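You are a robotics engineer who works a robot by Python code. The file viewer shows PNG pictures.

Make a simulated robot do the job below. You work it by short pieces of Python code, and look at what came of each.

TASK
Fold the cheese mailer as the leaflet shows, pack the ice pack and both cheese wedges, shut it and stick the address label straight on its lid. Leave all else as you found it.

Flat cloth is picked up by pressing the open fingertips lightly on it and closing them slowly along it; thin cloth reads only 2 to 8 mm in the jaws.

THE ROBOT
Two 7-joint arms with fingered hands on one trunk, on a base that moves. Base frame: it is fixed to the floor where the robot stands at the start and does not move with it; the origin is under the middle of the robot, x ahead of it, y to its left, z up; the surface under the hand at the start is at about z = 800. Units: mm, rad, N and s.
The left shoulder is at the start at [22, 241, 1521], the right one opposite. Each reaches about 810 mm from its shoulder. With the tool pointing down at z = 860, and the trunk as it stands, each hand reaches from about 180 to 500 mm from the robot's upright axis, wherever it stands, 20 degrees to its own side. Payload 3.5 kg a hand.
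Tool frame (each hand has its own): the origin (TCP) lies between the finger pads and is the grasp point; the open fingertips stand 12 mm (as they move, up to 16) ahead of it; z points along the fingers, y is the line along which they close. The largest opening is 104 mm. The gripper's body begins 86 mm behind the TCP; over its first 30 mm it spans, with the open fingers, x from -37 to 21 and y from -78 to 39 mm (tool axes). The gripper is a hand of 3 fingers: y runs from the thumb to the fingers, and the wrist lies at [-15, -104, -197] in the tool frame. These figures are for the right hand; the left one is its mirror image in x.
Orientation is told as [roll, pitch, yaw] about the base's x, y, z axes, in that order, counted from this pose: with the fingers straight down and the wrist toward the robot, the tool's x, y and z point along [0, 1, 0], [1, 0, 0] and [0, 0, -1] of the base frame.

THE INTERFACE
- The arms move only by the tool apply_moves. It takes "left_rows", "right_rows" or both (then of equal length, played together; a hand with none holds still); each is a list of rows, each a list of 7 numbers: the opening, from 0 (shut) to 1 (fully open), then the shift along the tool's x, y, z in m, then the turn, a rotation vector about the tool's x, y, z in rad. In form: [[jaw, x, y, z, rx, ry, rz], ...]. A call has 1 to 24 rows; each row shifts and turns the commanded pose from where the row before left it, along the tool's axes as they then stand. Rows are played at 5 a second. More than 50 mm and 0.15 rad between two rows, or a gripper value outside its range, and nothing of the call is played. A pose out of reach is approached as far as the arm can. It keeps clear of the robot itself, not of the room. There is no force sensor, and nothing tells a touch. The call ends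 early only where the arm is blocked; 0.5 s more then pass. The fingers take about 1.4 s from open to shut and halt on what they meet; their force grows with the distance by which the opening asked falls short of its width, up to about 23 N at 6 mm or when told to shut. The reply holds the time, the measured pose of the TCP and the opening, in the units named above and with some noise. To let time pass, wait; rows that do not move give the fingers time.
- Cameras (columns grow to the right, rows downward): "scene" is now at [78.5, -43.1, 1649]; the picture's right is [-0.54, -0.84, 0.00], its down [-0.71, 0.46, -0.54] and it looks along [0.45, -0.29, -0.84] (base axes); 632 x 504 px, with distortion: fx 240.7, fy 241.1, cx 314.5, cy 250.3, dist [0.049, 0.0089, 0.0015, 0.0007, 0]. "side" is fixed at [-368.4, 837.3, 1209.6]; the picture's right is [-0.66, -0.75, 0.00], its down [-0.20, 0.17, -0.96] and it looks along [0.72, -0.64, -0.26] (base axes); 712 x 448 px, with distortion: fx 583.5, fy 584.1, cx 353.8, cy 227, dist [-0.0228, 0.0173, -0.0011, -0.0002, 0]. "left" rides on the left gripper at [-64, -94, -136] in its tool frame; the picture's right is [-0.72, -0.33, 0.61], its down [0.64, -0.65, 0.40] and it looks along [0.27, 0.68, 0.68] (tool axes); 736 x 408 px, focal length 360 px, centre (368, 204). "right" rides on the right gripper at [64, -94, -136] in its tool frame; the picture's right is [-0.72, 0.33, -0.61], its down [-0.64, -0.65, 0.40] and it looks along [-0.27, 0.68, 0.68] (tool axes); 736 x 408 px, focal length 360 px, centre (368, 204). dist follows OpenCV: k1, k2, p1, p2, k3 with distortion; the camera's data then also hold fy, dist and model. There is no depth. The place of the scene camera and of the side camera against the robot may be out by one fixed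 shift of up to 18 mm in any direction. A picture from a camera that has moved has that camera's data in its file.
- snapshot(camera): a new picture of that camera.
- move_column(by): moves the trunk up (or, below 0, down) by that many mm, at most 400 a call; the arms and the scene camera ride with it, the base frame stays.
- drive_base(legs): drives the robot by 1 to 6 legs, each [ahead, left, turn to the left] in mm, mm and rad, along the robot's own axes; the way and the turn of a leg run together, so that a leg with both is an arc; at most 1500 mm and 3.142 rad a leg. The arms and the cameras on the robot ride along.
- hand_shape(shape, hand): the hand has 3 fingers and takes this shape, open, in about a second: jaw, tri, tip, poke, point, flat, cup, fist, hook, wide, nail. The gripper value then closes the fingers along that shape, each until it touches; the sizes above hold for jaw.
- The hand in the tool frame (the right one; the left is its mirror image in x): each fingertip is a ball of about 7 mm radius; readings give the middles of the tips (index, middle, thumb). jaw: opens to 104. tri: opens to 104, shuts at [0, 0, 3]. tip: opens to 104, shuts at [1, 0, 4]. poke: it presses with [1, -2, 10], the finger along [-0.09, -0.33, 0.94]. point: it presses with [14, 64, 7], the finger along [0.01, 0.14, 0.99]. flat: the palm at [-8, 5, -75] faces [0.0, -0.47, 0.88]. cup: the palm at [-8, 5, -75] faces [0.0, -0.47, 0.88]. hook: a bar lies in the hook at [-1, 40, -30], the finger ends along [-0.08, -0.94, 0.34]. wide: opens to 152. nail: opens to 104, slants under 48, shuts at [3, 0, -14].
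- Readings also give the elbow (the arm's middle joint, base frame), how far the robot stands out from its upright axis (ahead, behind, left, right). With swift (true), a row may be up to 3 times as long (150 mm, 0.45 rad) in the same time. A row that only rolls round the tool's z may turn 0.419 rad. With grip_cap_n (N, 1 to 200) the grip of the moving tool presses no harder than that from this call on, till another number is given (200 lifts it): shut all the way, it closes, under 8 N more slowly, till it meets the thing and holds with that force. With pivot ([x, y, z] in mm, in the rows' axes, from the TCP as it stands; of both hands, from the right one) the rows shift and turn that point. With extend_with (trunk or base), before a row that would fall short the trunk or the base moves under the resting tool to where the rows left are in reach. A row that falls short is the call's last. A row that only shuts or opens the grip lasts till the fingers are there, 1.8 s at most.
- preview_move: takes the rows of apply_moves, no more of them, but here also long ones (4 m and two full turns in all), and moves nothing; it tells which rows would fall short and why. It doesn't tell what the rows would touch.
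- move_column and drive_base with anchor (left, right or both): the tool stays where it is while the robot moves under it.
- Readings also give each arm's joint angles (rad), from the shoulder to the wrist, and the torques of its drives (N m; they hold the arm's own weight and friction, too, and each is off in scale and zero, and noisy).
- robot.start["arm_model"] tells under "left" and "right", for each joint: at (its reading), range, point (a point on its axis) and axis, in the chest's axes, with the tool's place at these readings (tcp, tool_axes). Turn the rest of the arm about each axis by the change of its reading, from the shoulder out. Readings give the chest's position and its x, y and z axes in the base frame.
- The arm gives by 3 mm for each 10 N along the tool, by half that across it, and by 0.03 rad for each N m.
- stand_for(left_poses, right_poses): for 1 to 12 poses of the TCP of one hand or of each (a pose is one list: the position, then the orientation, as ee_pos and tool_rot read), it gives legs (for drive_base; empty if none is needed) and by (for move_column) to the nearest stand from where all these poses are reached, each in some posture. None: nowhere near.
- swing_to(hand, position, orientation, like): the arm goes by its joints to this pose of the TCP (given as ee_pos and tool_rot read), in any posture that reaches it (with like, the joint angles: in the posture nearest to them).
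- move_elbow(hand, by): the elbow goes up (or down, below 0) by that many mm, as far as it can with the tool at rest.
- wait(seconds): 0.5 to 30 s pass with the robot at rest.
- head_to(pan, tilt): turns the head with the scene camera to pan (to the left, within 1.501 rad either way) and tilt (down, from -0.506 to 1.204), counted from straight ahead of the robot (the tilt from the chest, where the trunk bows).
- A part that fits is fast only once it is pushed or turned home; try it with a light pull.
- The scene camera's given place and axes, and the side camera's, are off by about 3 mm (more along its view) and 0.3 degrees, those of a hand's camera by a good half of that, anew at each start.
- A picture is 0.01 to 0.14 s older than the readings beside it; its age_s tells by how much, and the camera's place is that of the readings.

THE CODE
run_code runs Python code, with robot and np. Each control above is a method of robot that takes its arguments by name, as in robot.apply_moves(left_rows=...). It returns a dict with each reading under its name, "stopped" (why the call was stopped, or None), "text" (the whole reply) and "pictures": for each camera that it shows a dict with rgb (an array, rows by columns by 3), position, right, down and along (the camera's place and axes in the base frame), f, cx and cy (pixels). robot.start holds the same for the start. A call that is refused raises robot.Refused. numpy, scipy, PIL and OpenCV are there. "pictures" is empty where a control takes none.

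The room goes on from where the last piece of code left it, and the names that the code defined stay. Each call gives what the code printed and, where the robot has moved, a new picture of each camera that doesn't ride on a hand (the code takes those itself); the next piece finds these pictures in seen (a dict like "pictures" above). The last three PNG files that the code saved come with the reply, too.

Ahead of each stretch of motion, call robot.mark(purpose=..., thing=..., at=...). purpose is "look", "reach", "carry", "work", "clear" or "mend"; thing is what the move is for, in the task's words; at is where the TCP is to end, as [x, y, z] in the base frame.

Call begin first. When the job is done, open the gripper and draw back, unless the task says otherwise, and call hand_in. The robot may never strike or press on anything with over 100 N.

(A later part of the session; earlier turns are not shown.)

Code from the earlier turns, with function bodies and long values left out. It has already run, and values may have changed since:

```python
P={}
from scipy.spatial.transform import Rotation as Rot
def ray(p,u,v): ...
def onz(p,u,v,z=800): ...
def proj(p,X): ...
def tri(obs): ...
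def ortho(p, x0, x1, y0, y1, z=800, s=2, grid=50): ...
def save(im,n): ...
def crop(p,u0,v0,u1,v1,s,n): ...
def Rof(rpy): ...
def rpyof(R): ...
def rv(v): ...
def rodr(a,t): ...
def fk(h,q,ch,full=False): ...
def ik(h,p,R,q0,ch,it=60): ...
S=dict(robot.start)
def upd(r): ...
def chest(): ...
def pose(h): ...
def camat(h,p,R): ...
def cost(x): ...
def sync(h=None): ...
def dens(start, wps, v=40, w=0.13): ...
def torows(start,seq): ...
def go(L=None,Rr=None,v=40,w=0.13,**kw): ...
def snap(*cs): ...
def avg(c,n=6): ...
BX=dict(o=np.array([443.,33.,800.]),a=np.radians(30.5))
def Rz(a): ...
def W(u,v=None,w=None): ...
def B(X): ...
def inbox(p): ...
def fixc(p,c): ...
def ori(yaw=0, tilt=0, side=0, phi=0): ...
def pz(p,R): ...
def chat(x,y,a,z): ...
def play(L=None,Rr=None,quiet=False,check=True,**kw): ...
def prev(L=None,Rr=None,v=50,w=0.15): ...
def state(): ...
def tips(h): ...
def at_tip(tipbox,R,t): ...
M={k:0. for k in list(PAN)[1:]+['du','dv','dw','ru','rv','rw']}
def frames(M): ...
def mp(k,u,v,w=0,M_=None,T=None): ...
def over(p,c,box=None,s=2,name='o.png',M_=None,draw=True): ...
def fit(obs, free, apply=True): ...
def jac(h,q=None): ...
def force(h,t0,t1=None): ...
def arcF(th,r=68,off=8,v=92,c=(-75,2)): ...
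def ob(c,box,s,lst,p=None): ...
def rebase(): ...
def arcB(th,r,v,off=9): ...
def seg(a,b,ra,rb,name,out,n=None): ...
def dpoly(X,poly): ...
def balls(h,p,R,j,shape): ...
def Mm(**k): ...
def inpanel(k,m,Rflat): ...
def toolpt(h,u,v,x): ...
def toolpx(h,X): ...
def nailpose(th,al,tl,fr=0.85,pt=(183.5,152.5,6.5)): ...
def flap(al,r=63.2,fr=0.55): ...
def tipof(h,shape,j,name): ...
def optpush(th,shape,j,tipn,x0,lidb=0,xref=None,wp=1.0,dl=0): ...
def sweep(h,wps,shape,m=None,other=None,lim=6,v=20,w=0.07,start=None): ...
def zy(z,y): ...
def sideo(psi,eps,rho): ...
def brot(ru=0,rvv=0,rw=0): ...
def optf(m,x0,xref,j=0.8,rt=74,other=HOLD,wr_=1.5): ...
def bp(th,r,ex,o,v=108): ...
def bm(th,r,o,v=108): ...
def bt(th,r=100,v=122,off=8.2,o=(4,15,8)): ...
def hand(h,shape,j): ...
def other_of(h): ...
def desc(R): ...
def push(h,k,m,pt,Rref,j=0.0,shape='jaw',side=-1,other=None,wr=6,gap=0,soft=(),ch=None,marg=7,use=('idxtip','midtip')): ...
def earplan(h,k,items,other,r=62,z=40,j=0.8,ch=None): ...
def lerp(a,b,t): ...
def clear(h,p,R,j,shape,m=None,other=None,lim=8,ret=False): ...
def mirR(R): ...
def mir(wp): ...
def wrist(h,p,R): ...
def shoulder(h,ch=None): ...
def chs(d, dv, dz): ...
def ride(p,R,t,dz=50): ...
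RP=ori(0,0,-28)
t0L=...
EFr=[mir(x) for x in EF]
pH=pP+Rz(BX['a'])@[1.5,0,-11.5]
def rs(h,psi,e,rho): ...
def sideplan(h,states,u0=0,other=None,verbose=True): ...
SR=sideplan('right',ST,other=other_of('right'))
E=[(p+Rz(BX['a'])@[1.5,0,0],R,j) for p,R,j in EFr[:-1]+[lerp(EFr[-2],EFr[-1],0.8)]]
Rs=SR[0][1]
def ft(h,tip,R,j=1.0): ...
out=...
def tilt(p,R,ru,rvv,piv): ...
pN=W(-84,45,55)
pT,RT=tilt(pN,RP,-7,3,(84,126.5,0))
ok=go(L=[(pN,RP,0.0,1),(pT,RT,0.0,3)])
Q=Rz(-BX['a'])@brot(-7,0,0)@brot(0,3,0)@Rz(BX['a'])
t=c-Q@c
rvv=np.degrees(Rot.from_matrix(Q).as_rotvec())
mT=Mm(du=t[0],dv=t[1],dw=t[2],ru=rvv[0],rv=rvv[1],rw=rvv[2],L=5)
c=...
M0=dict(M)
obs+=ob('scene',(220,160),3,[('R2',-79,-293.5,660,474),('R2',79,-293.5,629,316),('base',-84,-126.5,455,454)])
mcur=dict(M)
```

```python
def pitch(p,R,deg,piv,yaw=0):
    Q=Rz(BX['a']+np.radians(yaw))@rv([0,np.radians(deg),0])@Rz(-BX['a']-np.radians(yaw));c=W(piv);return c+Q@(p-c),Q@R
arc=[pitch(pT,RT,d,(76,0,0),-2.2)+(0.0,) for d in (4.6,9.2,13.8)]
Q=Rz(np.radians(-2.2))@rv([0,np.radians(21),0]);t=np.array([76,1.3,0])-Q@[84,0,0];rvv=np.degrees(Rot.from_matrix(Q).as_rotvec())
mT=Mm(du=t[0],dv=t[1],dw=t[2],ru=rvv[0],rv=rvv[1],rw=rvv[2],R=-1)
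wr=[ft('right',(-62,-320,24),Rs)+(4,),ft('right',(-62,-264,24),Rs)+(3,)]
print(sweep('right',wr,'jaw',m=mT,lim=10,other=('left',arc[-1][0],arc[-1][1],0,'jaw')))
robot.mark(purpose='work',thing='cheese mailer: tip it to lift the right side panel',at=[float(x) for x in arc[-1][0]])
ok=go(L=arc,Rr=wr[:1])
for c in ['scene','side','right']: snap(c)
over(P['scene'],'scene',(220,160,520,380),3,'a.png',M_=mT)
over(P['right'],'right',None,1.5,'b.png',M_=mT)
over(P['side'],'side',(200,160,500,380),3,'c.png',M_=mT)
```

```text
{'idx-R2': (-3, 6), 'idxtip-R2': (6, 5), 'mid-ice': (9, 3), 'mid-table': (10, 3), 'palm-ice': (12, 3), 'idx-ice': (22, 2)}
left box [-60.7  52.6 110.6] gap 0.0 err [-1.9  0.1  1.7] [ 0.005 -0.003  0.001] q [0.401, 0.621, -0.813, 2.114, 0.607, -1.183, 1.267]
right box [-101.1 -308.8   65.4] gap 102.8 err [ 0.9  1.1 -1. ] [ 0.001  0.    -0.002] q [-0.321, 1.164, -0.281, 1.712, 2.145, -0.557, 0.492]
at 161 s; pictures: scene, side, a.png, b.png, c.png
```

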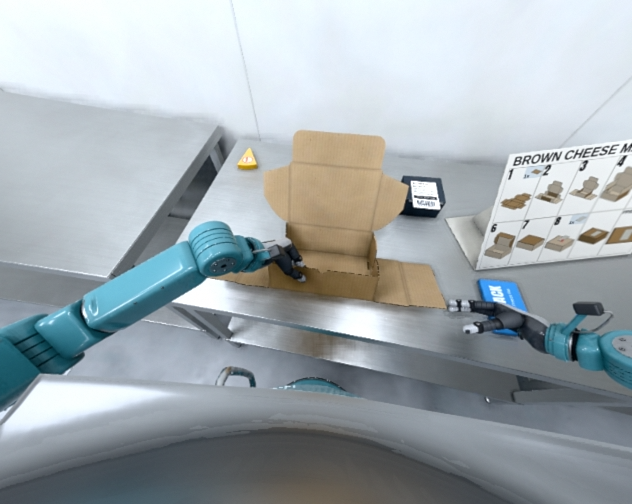

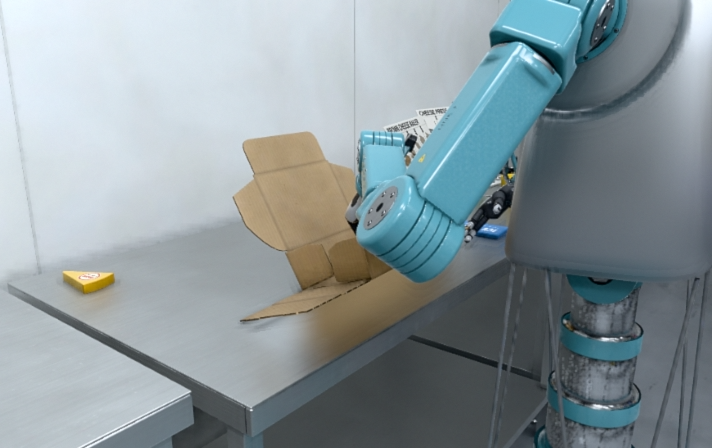

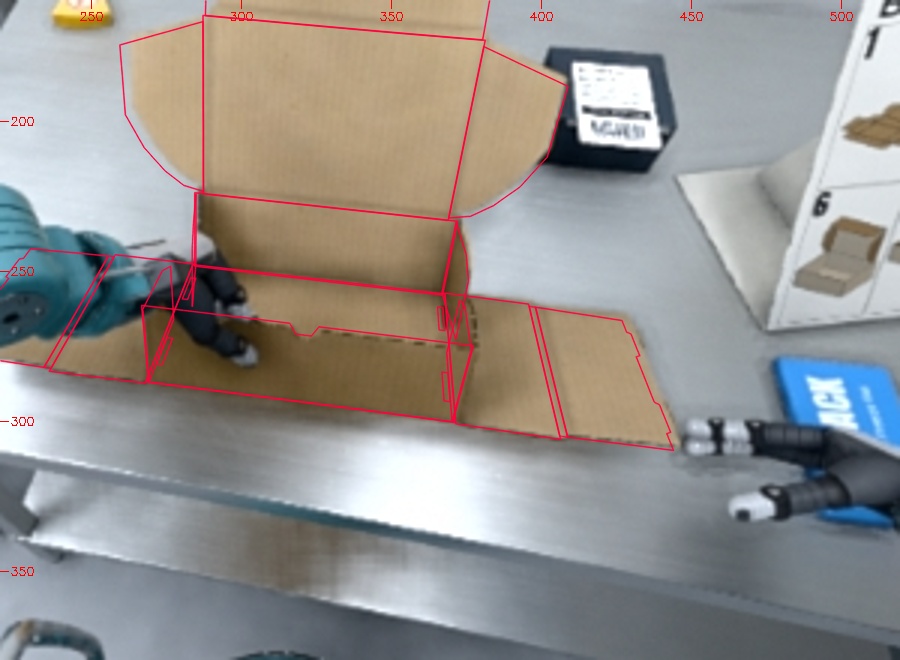

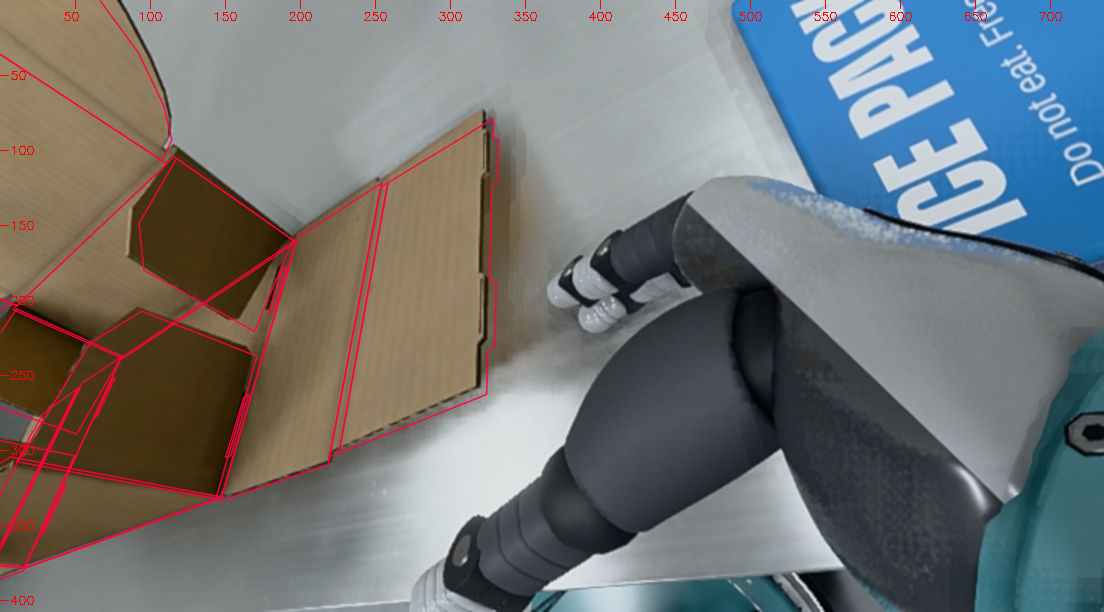

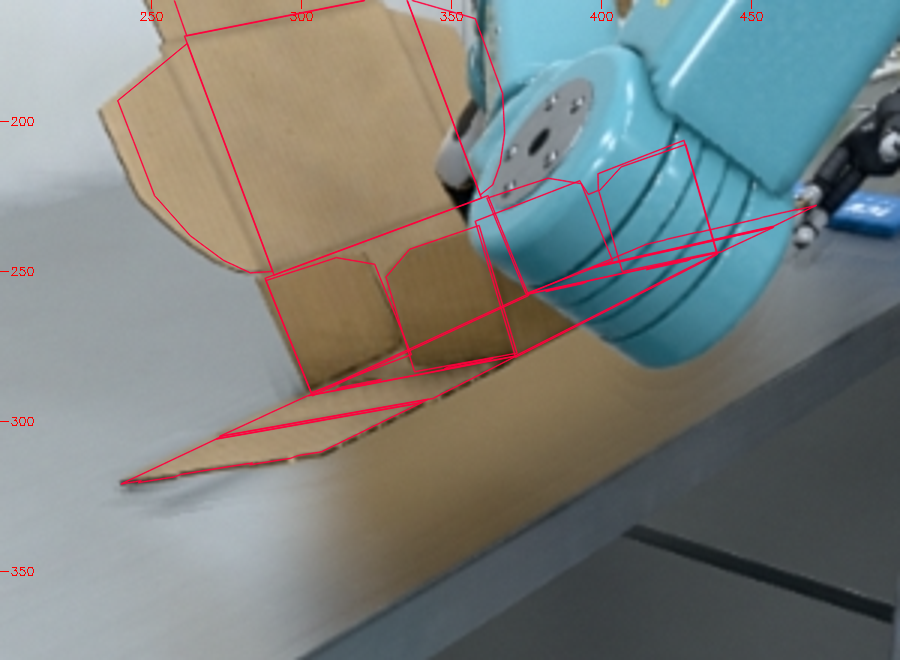

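```python
wr=[ft('right',(-67,-300,21),Rs),ft('right',(-67,-266,21),Rs)+(2,)]
print(sweep('right',wr,'jaw',m=dict(mT,R=0.5),lim=10))
robot.mark(purpose='reach',thing='cheese mailer: under the right side panel',at=[float(x) for x in wr[-1][0]])
ok=go(Rr=wr,quiet=True)
if ok:
    robot.mark(purpose='work',thing='cheese mailer: set it down with the right side panel on the fingers',at=[float(x) for x in pH])
    down=[arc[1],arc[0],(pT,RT,0.0),(pN,RP,0.0,2),(pH,RP,0.0,2)]
    ok=go(L=down,Rr=[(None,None,None,2),ft('right',(-30,-267,28),Rs)+(2,),SR[0]+(2,)])
print(force('left',t0L),tips('left'),tips('right'))
m=Mm(R=13,R1=3,R2=3)
for c in ['scene','left','right']: snap(c)
over(P['scene'],'scene',(220,160,520,380),3,'a.png',M_=m)
over(P['right'],'right',None,1.5,'b.png',M_=m)
over(P['left'],'left',None,1.5,'c.png',M_=m)
```

```text
{'idx-R2': (6, 3), 'mid-table': (7, 1), 'midtip-table': (8, 1), 'palm-ice': (12, 0), 'mid-ice': (15, 0)}
left box [-84.8  45.1  54.5] gap 0.0 err [-0.8  0.1 12. ] [-0.01  -0.016 -0.001] q [0.141, 0.576, -0.892, 2.11, 0.019, -0.953, 1.278]
right box [ -39.2 -259.    69. ] gap 100.5 err [ 0.8 -0.4  0.7] [ 0.001 -0.002 -0.002] q [0.075, 1.056, -0.555, 1.676, 1.829, -0.567, 0.845]
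(array([ 5.7, -0.2, 14.6]), array([ 0.08, -0.29,  0.06,  0.07,  0.07, -0.82, -0.11])) [[-81.43596115  38.2087964   53.51580493]
 [-80.54521754  53.49284353  47.28567819]
 [-92.42880375  42.63622721  53.10927337]] [[  -0.3754857  -262.5045812    38.97273855]
 [  -4.38781064 -270.3746493    20.48238223]
 [ -81.85864374 -244.8163316   108.43863509]]
at 164 s; pictures: scene, side, a.png, b.png, c.png
```

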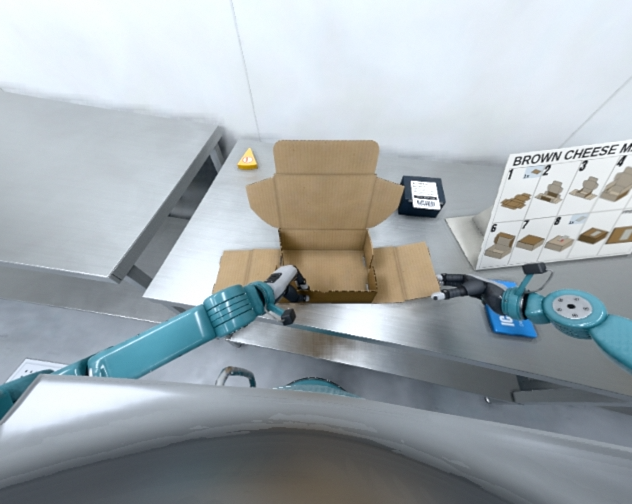

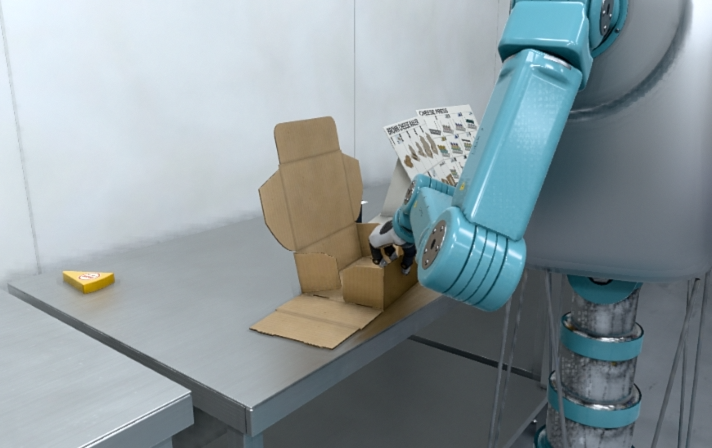

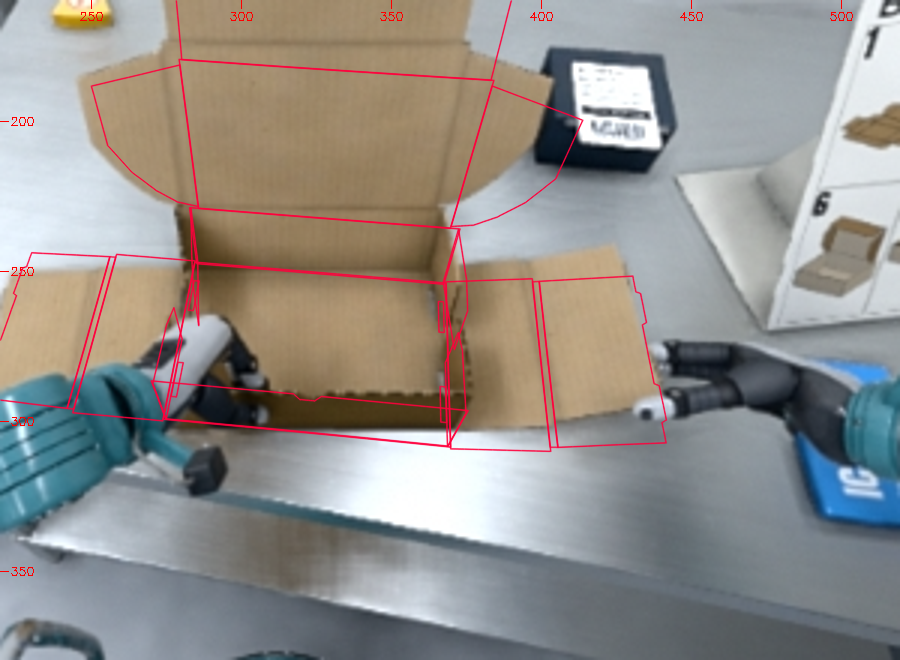

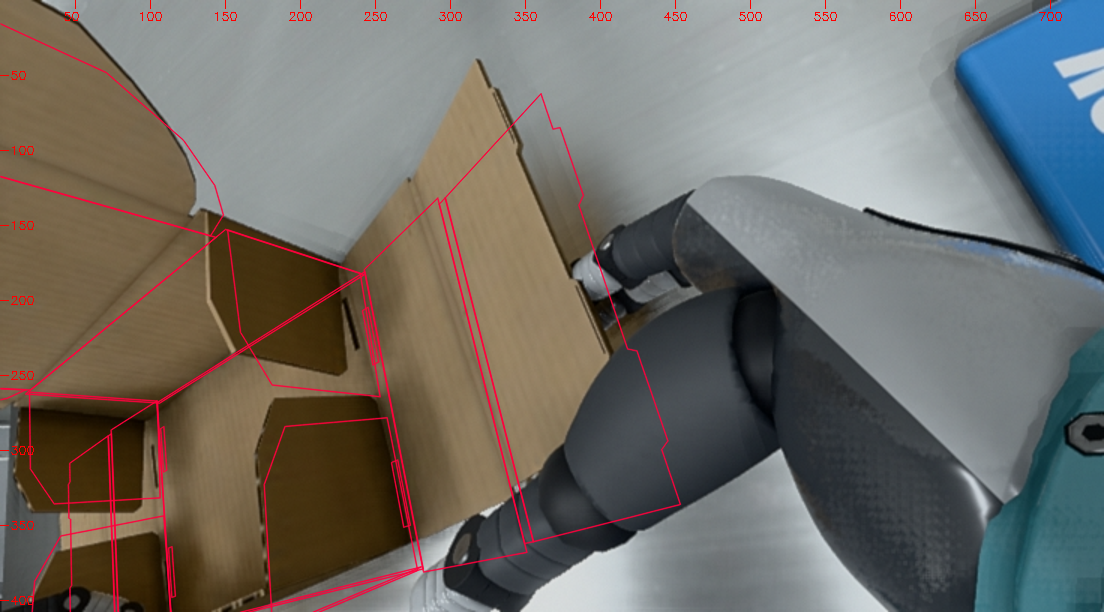

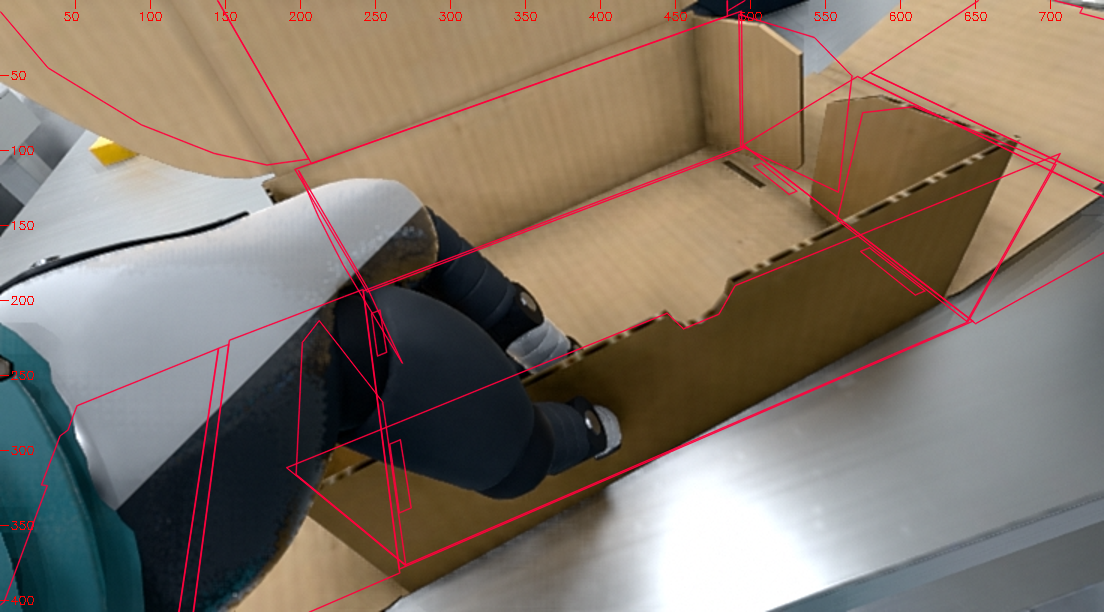

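```python
M.update(R=15,R1=5,R2=5)
obs=ob('right',(0,0),1.5,[('R2',79,-293.5,477,60),('R',85.5,-207.5,409,178),('base',84,-126.5,341,259),('B',164.5,-124.5,203,209),('base',62,-121,344,299),('base',28,-121,357,348),('BR',86,-204,345,375),('BR',146,-204,233,352),('FR',-86,-204,372,395),('BL',86,204,141,510)])
obs+=ob('left',(0,0),1.5,[('base',62,-121,726,163),('base',28,-121,763,185),('base',-84,-126.5,945,297),('F',-166,-124.5,1018,138),('BR',86,-204,802,166),('base',-84,126.5,408,591),('B',164.5,124.5,264,180)])
fit(obs,['du','dv','dw','ru','rv','rw','R','R1','R2','B','F','BR','FR','BL'])
print([np.round(mp('base',u,v,-1),1) for u,v in [(84,126),(84,-126),(-84,126),(-84,-126)]])
over(P['right'],'right',None,1.5,'b.png')
over(P['left'],'left',None,1.5,'c.png')
over(snap('side')[0],'side',(200,100,500,380),3,'a.png')
```

```text
{'du': 2.7, 'dv': 6.8, 'dw': 0.3, 'ru': -0.1, 'rv': -1.1, 'rw': 5.2, 'R': 11.0, 'R1': -30.0, 'R2': 45.9, 'B': 77.1, 'F': 90.1, 'BR': 87.5, 'FR': 90.6, 'BL': 100.4} [[0.0, -0.1], [0.1, -0.2], [0.3, 1.1], [-1.7, -1.2], [0.3, -1.9], [0.9, -0.8], [1.0, 0.6], [-0.8, -1.2], [0.7, 1.7], [0.4, 0.4], [-0.0, -2.6], [-0.1, -0.1], [-0.7, 1.9], [0.5, -0.6], [0.2, 2.7], [-0.7, 0.0], [-0.4, 0.5]]
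[array([ 74.9, 139.9,   1.5]), array([  97.8, -111.1,    2.2]), array([-92.3, 124.7,  -1.6]), array([ -69.5, -126.3,   -0.9])]
at 164 s; pictures: b.png, c.png, a.png
```

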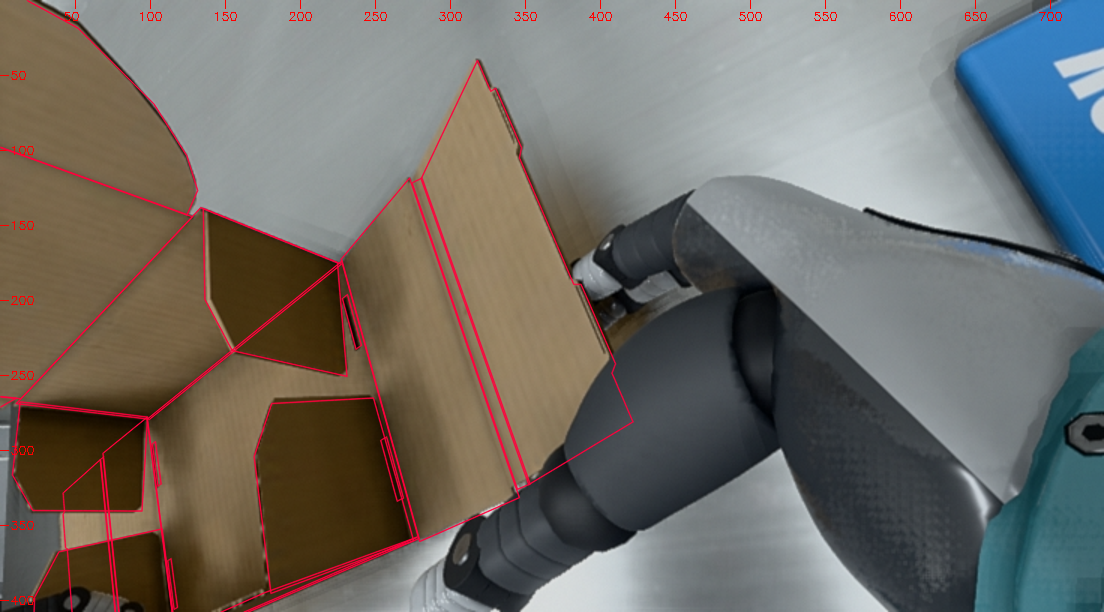

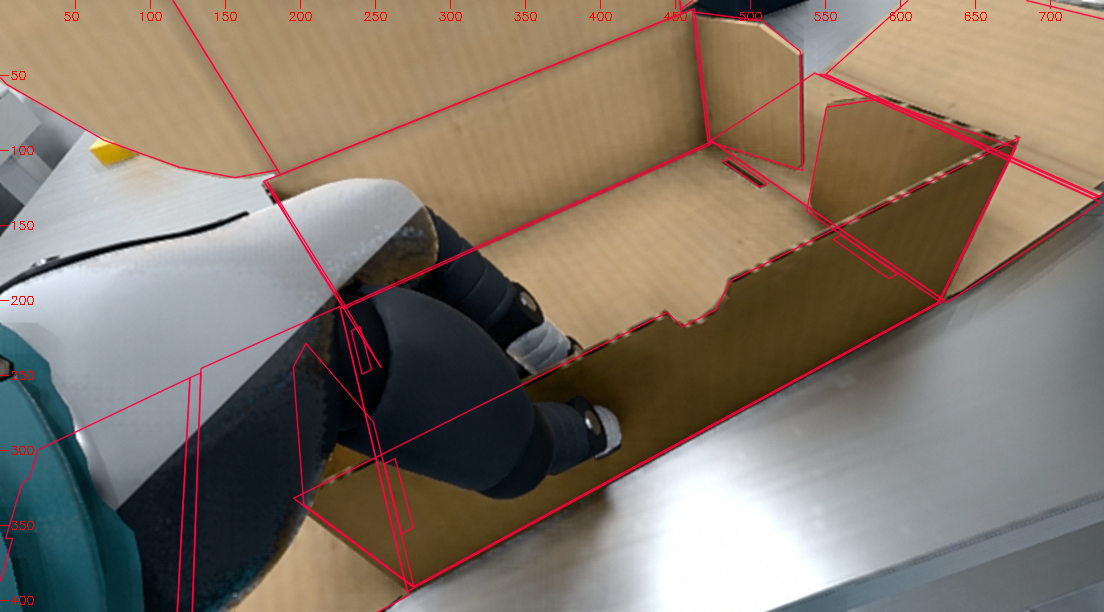

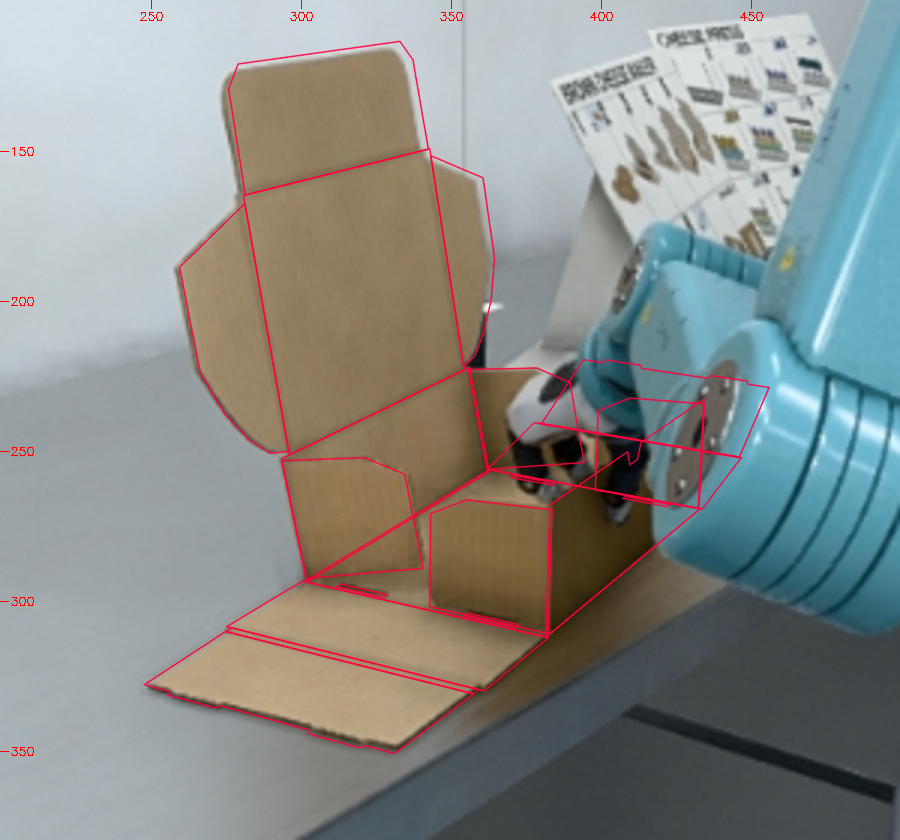

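```python
M.update(dw=0,ru=0,rv=0,R1=8,R2=8)
fit(obs,['du','dv','rw','R','R2','B','F','BR','FR','BL'])
rebase()
print(tips('right'))
ST=[(28,15,15,56,1.0,(0,21,30)),(48,20,20,55,1.0,(0,26,12)),(68,21,21,54,1.0,(0,33,-12)),(88,21,21,54,1.0,(0,43,-42))]
SR=[]
for s,u0 in zip(ST,(-18,-12,-6,0)): SR+=sideplan('right',[s],u0=u0,other=other_of('right'))
robot.mark(purpose='work',thing='cheese mailer: raise the right side wall',at=[float(x) for x in SR[-1][0]])
ok=go(Rr=SR,v=30,w=0.15)
print(force('left',t0L),tips('right'))
M.update(R=88,R1=21,R2=21)
for c in ['scene','left','right']: snap(c)
over(P['scene'],'scene',(240,160,460,340),4,'a.png')
over(P['right'],'right',None,1.5,'b.png')
over(P['left'],'left',None,1.5,'c.png')
```

```text
{'du': 2.4, 'dv': 7.6, 'rw': 5.3, 'R': 11.9, 'R2': 4.8, 'B': 76.8, 'F': 89.0, 'BR': 87.2, 'FR': 89.4, 'BL': 100.9} [[0.2, -1.6], [0.1, 0.7], [1.8, 2.0], [1.2, -1.7], [1.4, -1.2], [1.4, -0.3], [1.2, 0.2], [-0.2, -3.5], [0.6, 1.3], [0.2, 0.2], [-0.9, -0.6], [-1.0, 1.5], [-1.1, 1.5], [0.6, -1.8], [-0.6, 3.1], [-2.9, 0.4], [0.1, 2.1]]
[429.03736154  72.87236161 800.        ] 20.437931796858415
[[ -27.63124709 -268.69690525   38.97273855]
 [ -32.35019589 -276.16471923   20.48238223]
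 [-107.14288229 -243.59154553  108.43863509]]
(28, 15, 15) [ -68. -236.  114.] 0.0 ('z', array([-0.  ,  0.93, -0.36]), 'y', array([ 0.87, -0.18, -0.47])) q [ 0.   1.1 -0.5  1.8  1.9 -0.5  0.6] 0 {'idxtip-R2': 0}
(48, 20, 20) [ -69. -193.  136.] 0.0 ('z', array([-0.  ,  0.9 , -0.44]), 'y', array([ 0.98, -0.09, -0.19])) q [-0.   1.  -0.4  1.9  1.8 -0.4  0.4] 0 {'idxtip-R2': 0}
(68, 21, 21) [ -64. -156.  130.] 0.0 ('z', array([-0.  ,  0.84, -0.54]), 'y', array([0.98, 0.11, 0.17])) q [-0.   0.8 -0.4  1.9  1.8 -0.5 -0.2] 0 {'idxtip-R2': 0, 'midtip-R2': 4}
(88, 21, 21) [ -46. -127.  109.] 0.0 ('z', array([-0.  ,  0.73, -0.68]), 'y', array([0.74, 0.46, 0.49])) q [ 0.1  0.6 -0.4  1.7  1.9 -0.8 -0.8] 0 {'idxtip-R2': 0, 'midtip-R2': 1}
left box [-83.7  45.3  54.4] gap 0.0 err [-1.1  0.1 11.9] [-0.01  -0.016 -0.001] q [0.141, 0.576, -0.892, 2.11, 0.019, -0.955, 1.278]
right box [ -44.  -128.3  109.7] gap 99.5 err [ 1.5 -1.   0.5] [ 0.009 -0.004 -0.004] q [0.131, 0.606, -0.356, 1.658, 1.894, -0.838, -0.855]
(array([ 4.8,  0.1, 14.9]), array([ 0.18, -0.2 , -0.03,  0.06,  0.18, -0.75, -0.1 ])) [[ -10.43304153 -100.17360329  135.33993313]
 [   7.01031613 -105.00938336  128.79130697]
 [ -88.0021764  -154.55247195   78.85145679]]
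at 168 s; pictures: scene, side, a.png, b.png, c.png
```

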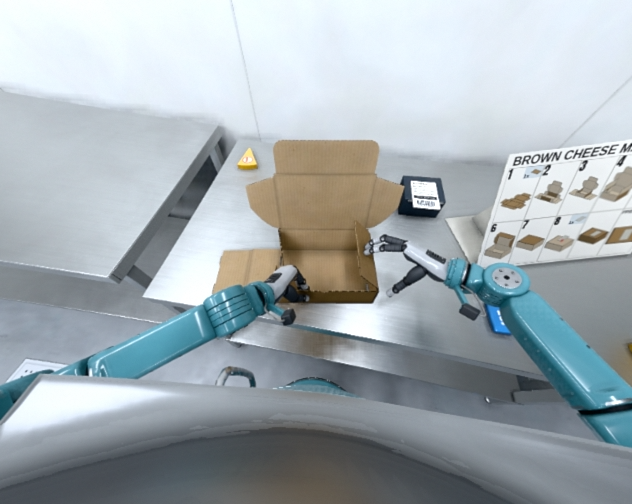

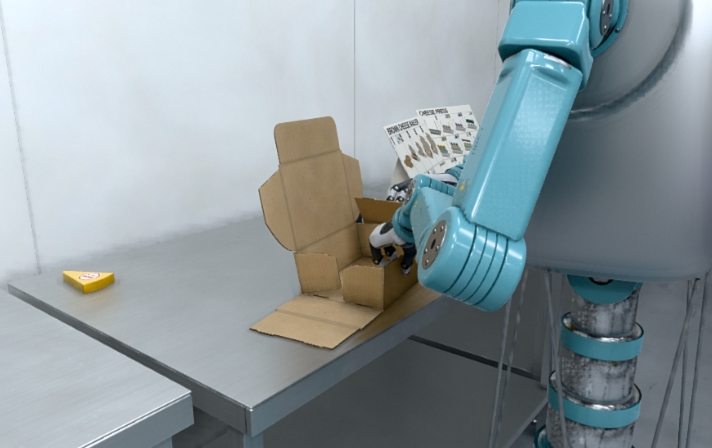

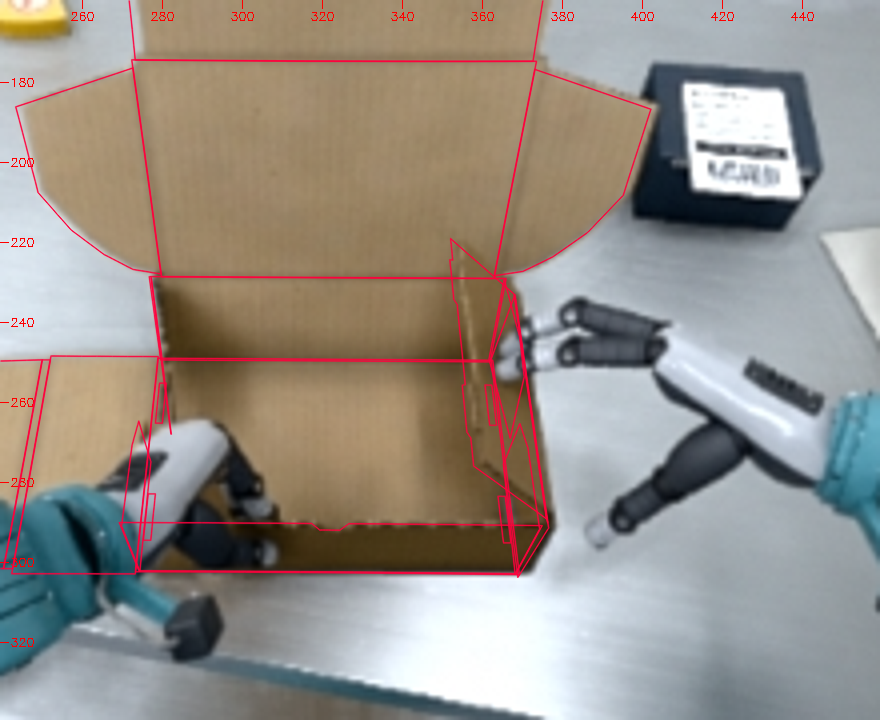

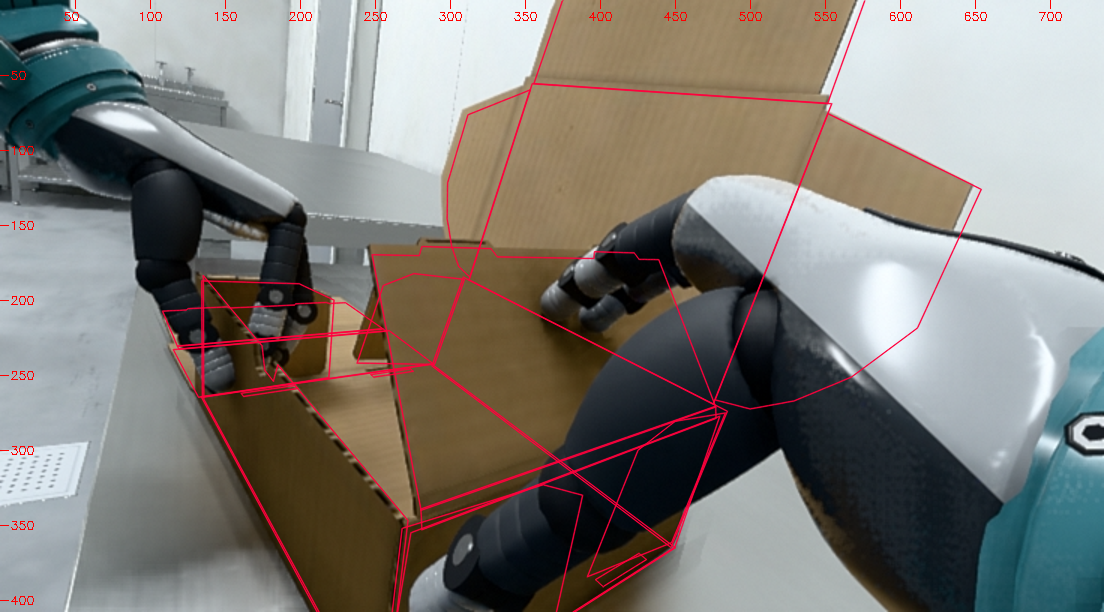

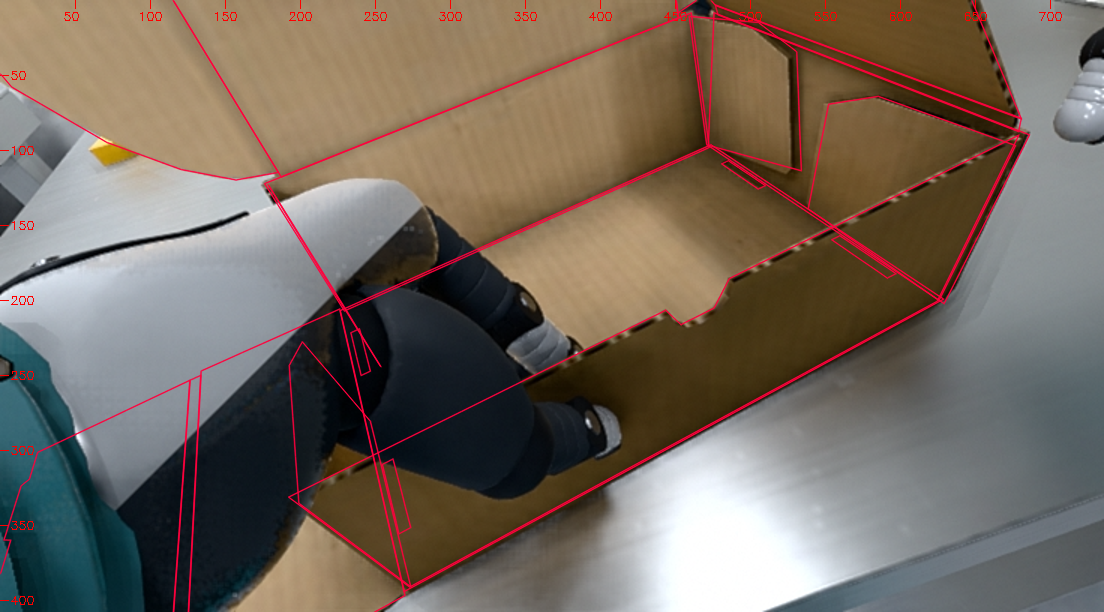

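```python
def rollpose(h,a1,a2,r2,e,u0=0,gapv=0):
    k='L' if h=='left' else 'R';sv=1 if h=='left' else -1
    m=Mm(**{k:90,k+'1':a1,k+'2':a2});cfp=mp(k+'2',u0,sv*(213.5+r2),-8,m);R=rs(h,0,e,-90);Rb=Rz(-BX['a'])@R
    d=(134.5+gapv-sv*cfp[1])/abs(Rb[1,1]);j=float(np.clip((d-14)/104,0,1));p=W(cfp)-R@[2.5*sv,d/2,3.5]
    print((a1,a2),np.round(B(p)),round(j,2),clear(h,p,R,j,'jaw',m,other_of(h),lim=5));return p,R,j
ST2=[(90,33,33,54,1.0,(0,52,-64)),(90,47,45,54,0.8,(0,62,-85))]
SR2=sideplan('right',ST2,other=other_of('right'))
SR2+=[rollpose('right',58,57,54,72,gapv=1.5),rollpose('right',68,67,53,80,gapv=0.5)]
robot.mark(purpose='work',thing='cheese mailer: roll the right inner panel over the ears',at=[float(x) for x in SR2[-1][0]])
ok=go(Rr=[SR2[0]+(3,),SR2[1]+(3,),SR2[2]+(3,),SR2[3]+(2,)],v=30,w=0.15)
print(force('left',t0L),tips('right'))
M.update(R=90,R1=68,R2=67)
for c in ['scene','left','right']: snap(c)
over(P['scene'],'scene',(240,160,460,340),4,'a.png')
over(P['right'],'right',None,1.5,'b.png')
over(P['left'],'left',None,1.5,'c.png')
```

```text
(90, 33, 33) [ -28. -121.   88.] 0.0 ('z', array([ 0.  ,  0.62, -0.79]), 'y', array([0.44, 0.71, 0.55])) q [ 0.3  0.5 -0.4  1.5  1.9 -1.1 -1.2] 0 {'midtip-R2': 0, 'idxtip-R2': 2}
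(90, 47, 45) [  -8. -112.   74.] 0.1 ('z', array([ 0.02,  0.45, -0.89]), 'y', array([0.11, 0.89, 0.45])) q [ 0.5  0.5 -0.6  1.3  1.7 -1.2 -1.4] 0 {'midtip-R2': 0, 'idxtip-R2': 1}
(58, 57) [  -3. -104.   62.] 0.54 {'idxtip-R2': 0, 'midtip-R2': 0, 'thtip-R': 2, 'thtip-FR': 3}
(68, 67) [  -2. -107.   51.] 0.42 {'idxtip-R2': 0, 'midtip-R2': 0, 'thtip-R': 1, 'thtip-FR': 2}
left box [-83.8  45.2  54.3] gap 0.0 err [-1.2  0.  11.8] [-0.01  -0.016 -0.001] q [0.141, 0.576, -0.892, 2.108, 0.019, -0.953, 1.278]
right box [  -1.3 -106.1   52.1] gap 70.9 err [1.2 0.9 1.3] [ 0.006 -0.001  0.004] q [0.674, 0.447, -0.768, 1.314, 1.494, -1.236, -1.304]
(array([ 5.4, -1.5, 13.6]), array([ 0.09, -0.24,  0.06,  0.05,  0.17, -0.71, -0.09])) [[  -7.12895808  -67.91288686   54.87046206]
 [   9.55027529  -63.20487636   55.66280762]
 [  -1.28279174 -145.05949596   41.04754475]]
at 170 s; pictures: scene, side, a.png, b.png, c.png
```

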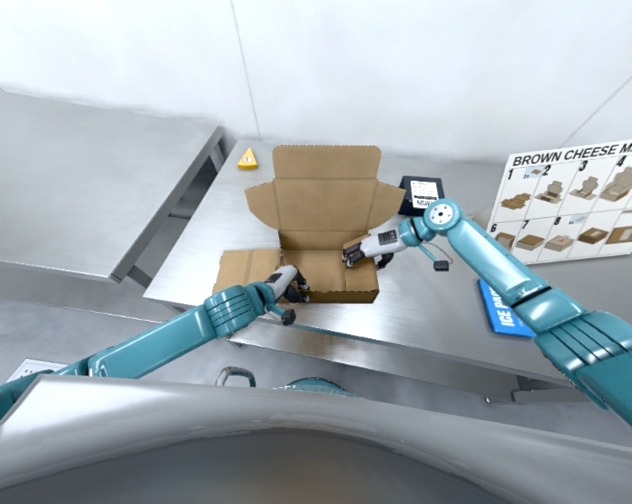

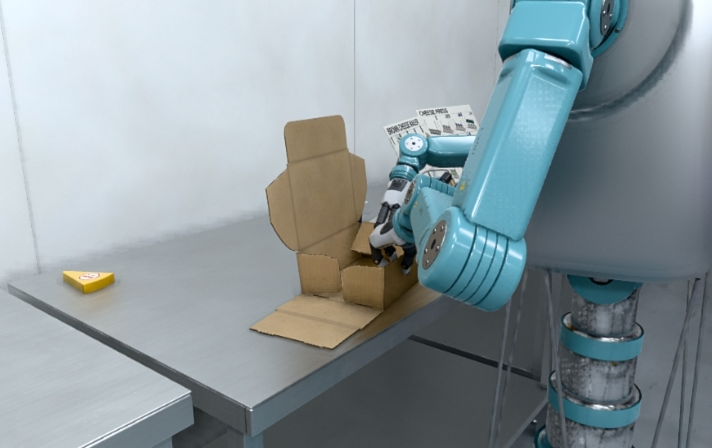

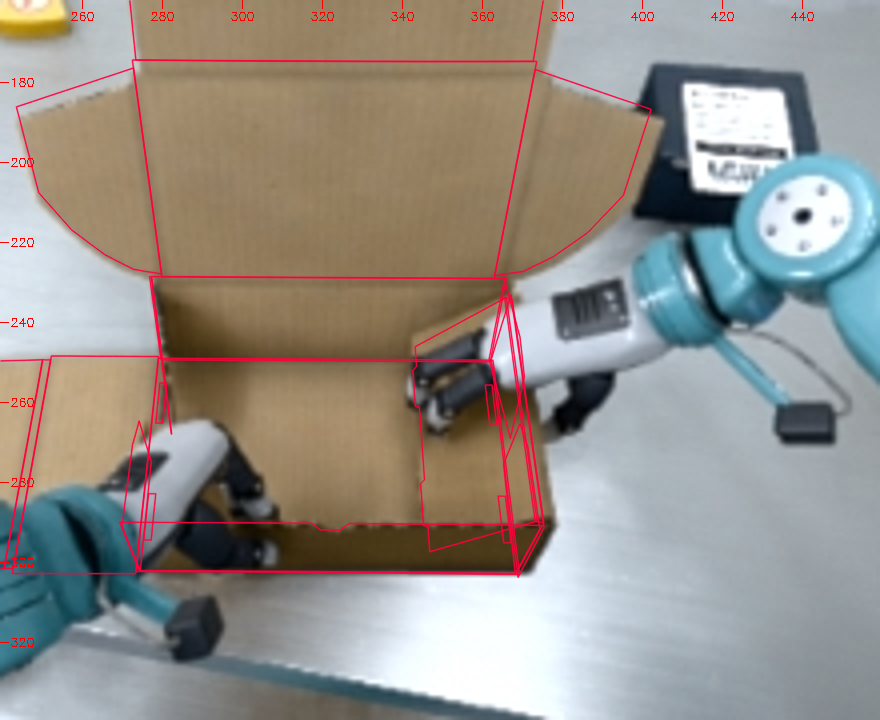

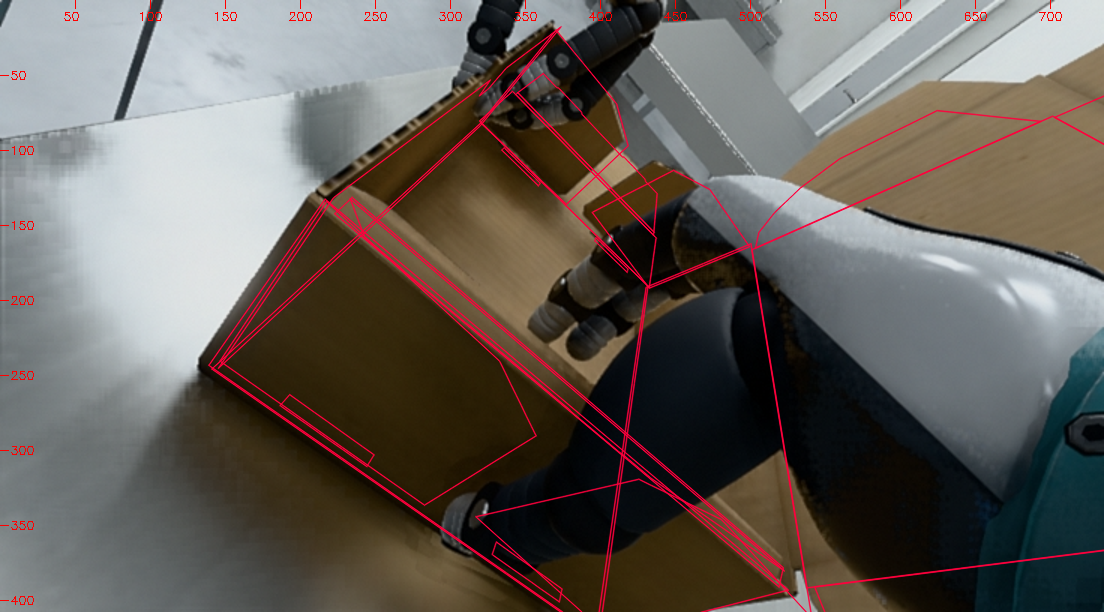

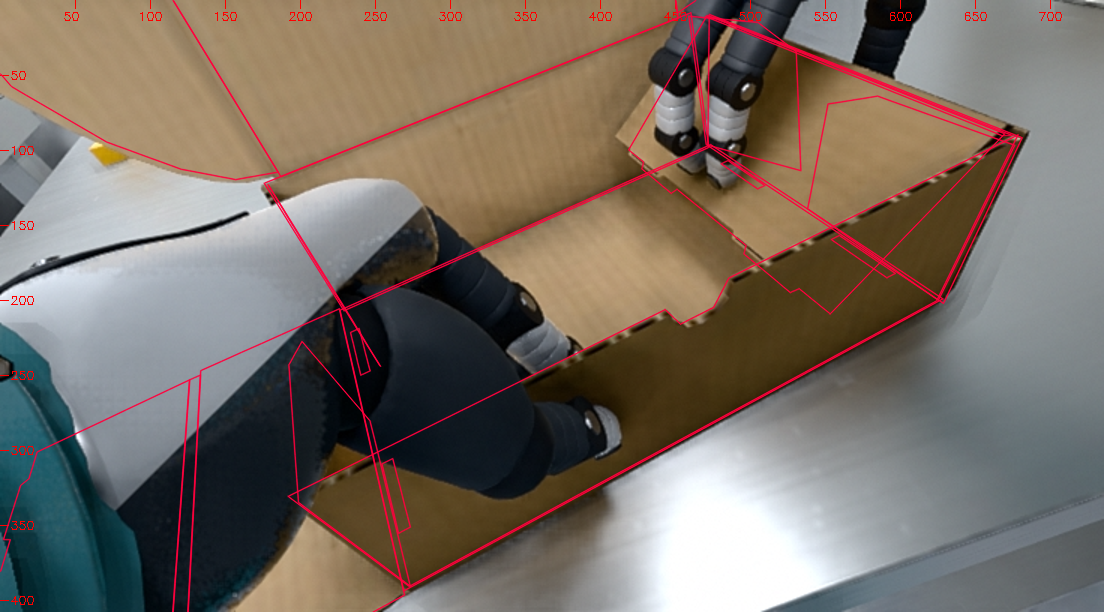

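```python
r=robot.snapshot(camera='left');print(r['text'][:900]);upd(r)
print(tips('right'));print(S['right_fingertips'])
for c in ['left','right']: snap(c)
crop(P['left'],400,0,720,220,3.5,'a.png');crop(P['right'],180,80,560,408,2.8,'b.png')
```

```text
taken
[[  -7.12895808  -67.91288686   54.87046206]
 [   9.55027529  -63.20487636   55.66280762]
 [  -1.28279174 -145.05949596   41.04754475]]
[[5.7, 38.1, 4.1], [-11.0, 42.8, 4.2], [0.2, -40.3, 3.9]]
at 172 s; pictures: a.png, b.png
```

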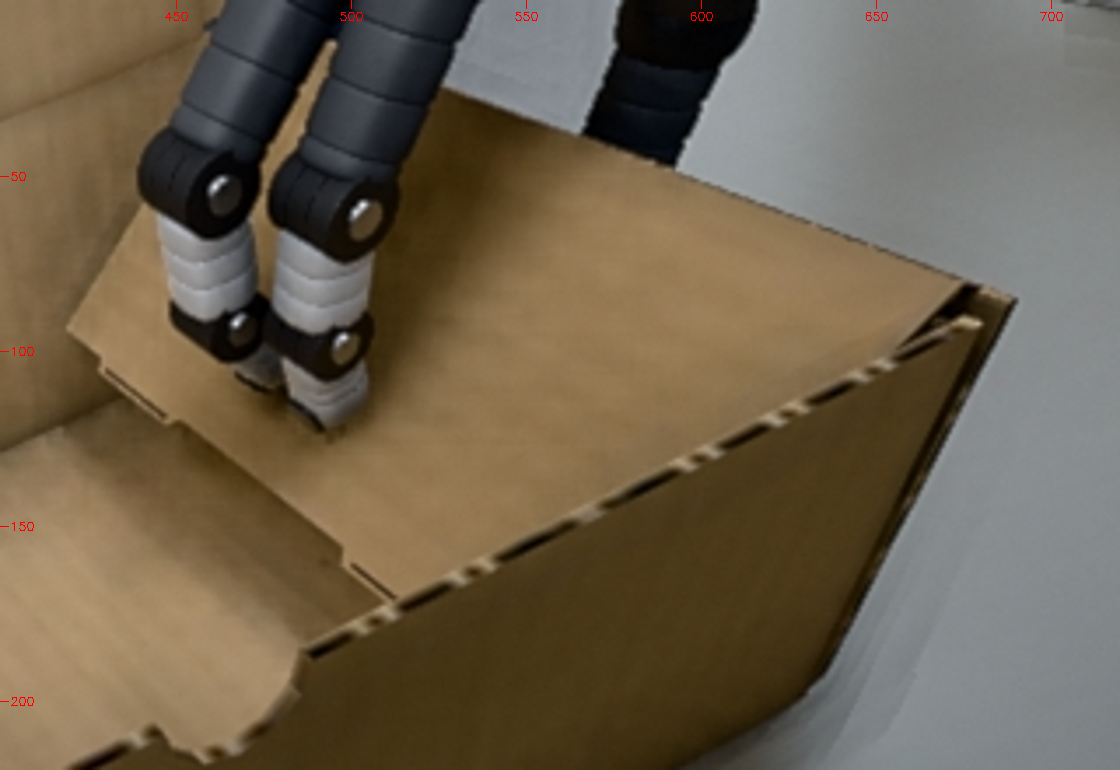

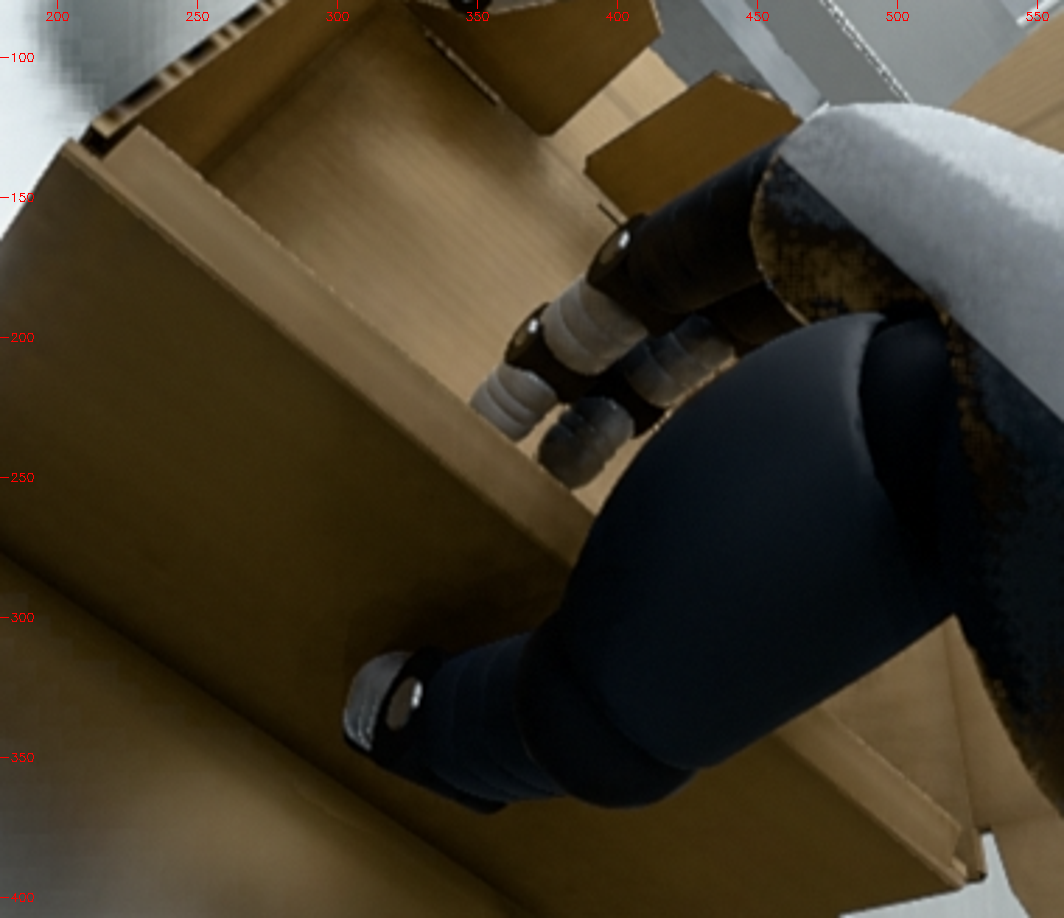

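```python
p,R=pose('right')
for y in (-40.3,-35,-29): print('thumb',y,np.round(proj(P['right'],p+R@[0,y,3.9]),1))
for t in ([5.7,38.1,4.1],[-11,42.8,4.2],[6,29,4],[-11,29,4]): print(t,np.round(proj(P['right'],p+R@t),1),np.round(proj(P['left'],p+R@t),1))
print(S['right_joint torques'])
obs=ob('left',(400,0),3.5,[('R2',79,-293.5,68,327),('R',-85.5,-207.5,1015,299),('R2',-82,-213.5,963,285),('F',-166,-124.5,978,321),('base',-84,-126.5,815,688)])
obs+=ob('right',(180,80),2.8,[('R',-85.5,-207.5,68,140),('R',85.5,-207.5,965,886),('R2',-79,-293.5,140,126)])
fit(obs,['R','R1','R2','dv','du'],apply=False)
```

```text
thumb -40.3 [[315.4 353.3]]
thumb -35 [[320.7 341.6]]
thumb -29 [[326.4 329. ]]
[5.7, 38.1, 4.1] [[367.  216.3]] [[482.3 113.4]]
[-11, 42.8, 4.2] [[390.3 229. ]] [[461.8 104.7]]
[6, 29, 4] [[361.2 227.3]] [[493.6 110.4]]
[-11, 29, 4] [[383.5 246.4]] [[478.1 100.1]]
[9.94, 1.65, 3.67, 3.6, 0.19, 0.06, 0.0]
{'R': 87.5, 'R1': 47.1, 'R2': 85.8, 'dv': -0.0, 'du': -1.6} [[-0.1, -0.1], [-0.1, 4.6], [6.7, 1.5], [2.2, -0.9], [-2.3, 3.8], [0.3, 1.7], [-1.4, -0.2], [15.0, 22.5]]
at 172 s; pictures: none, as the robot has not moved
```

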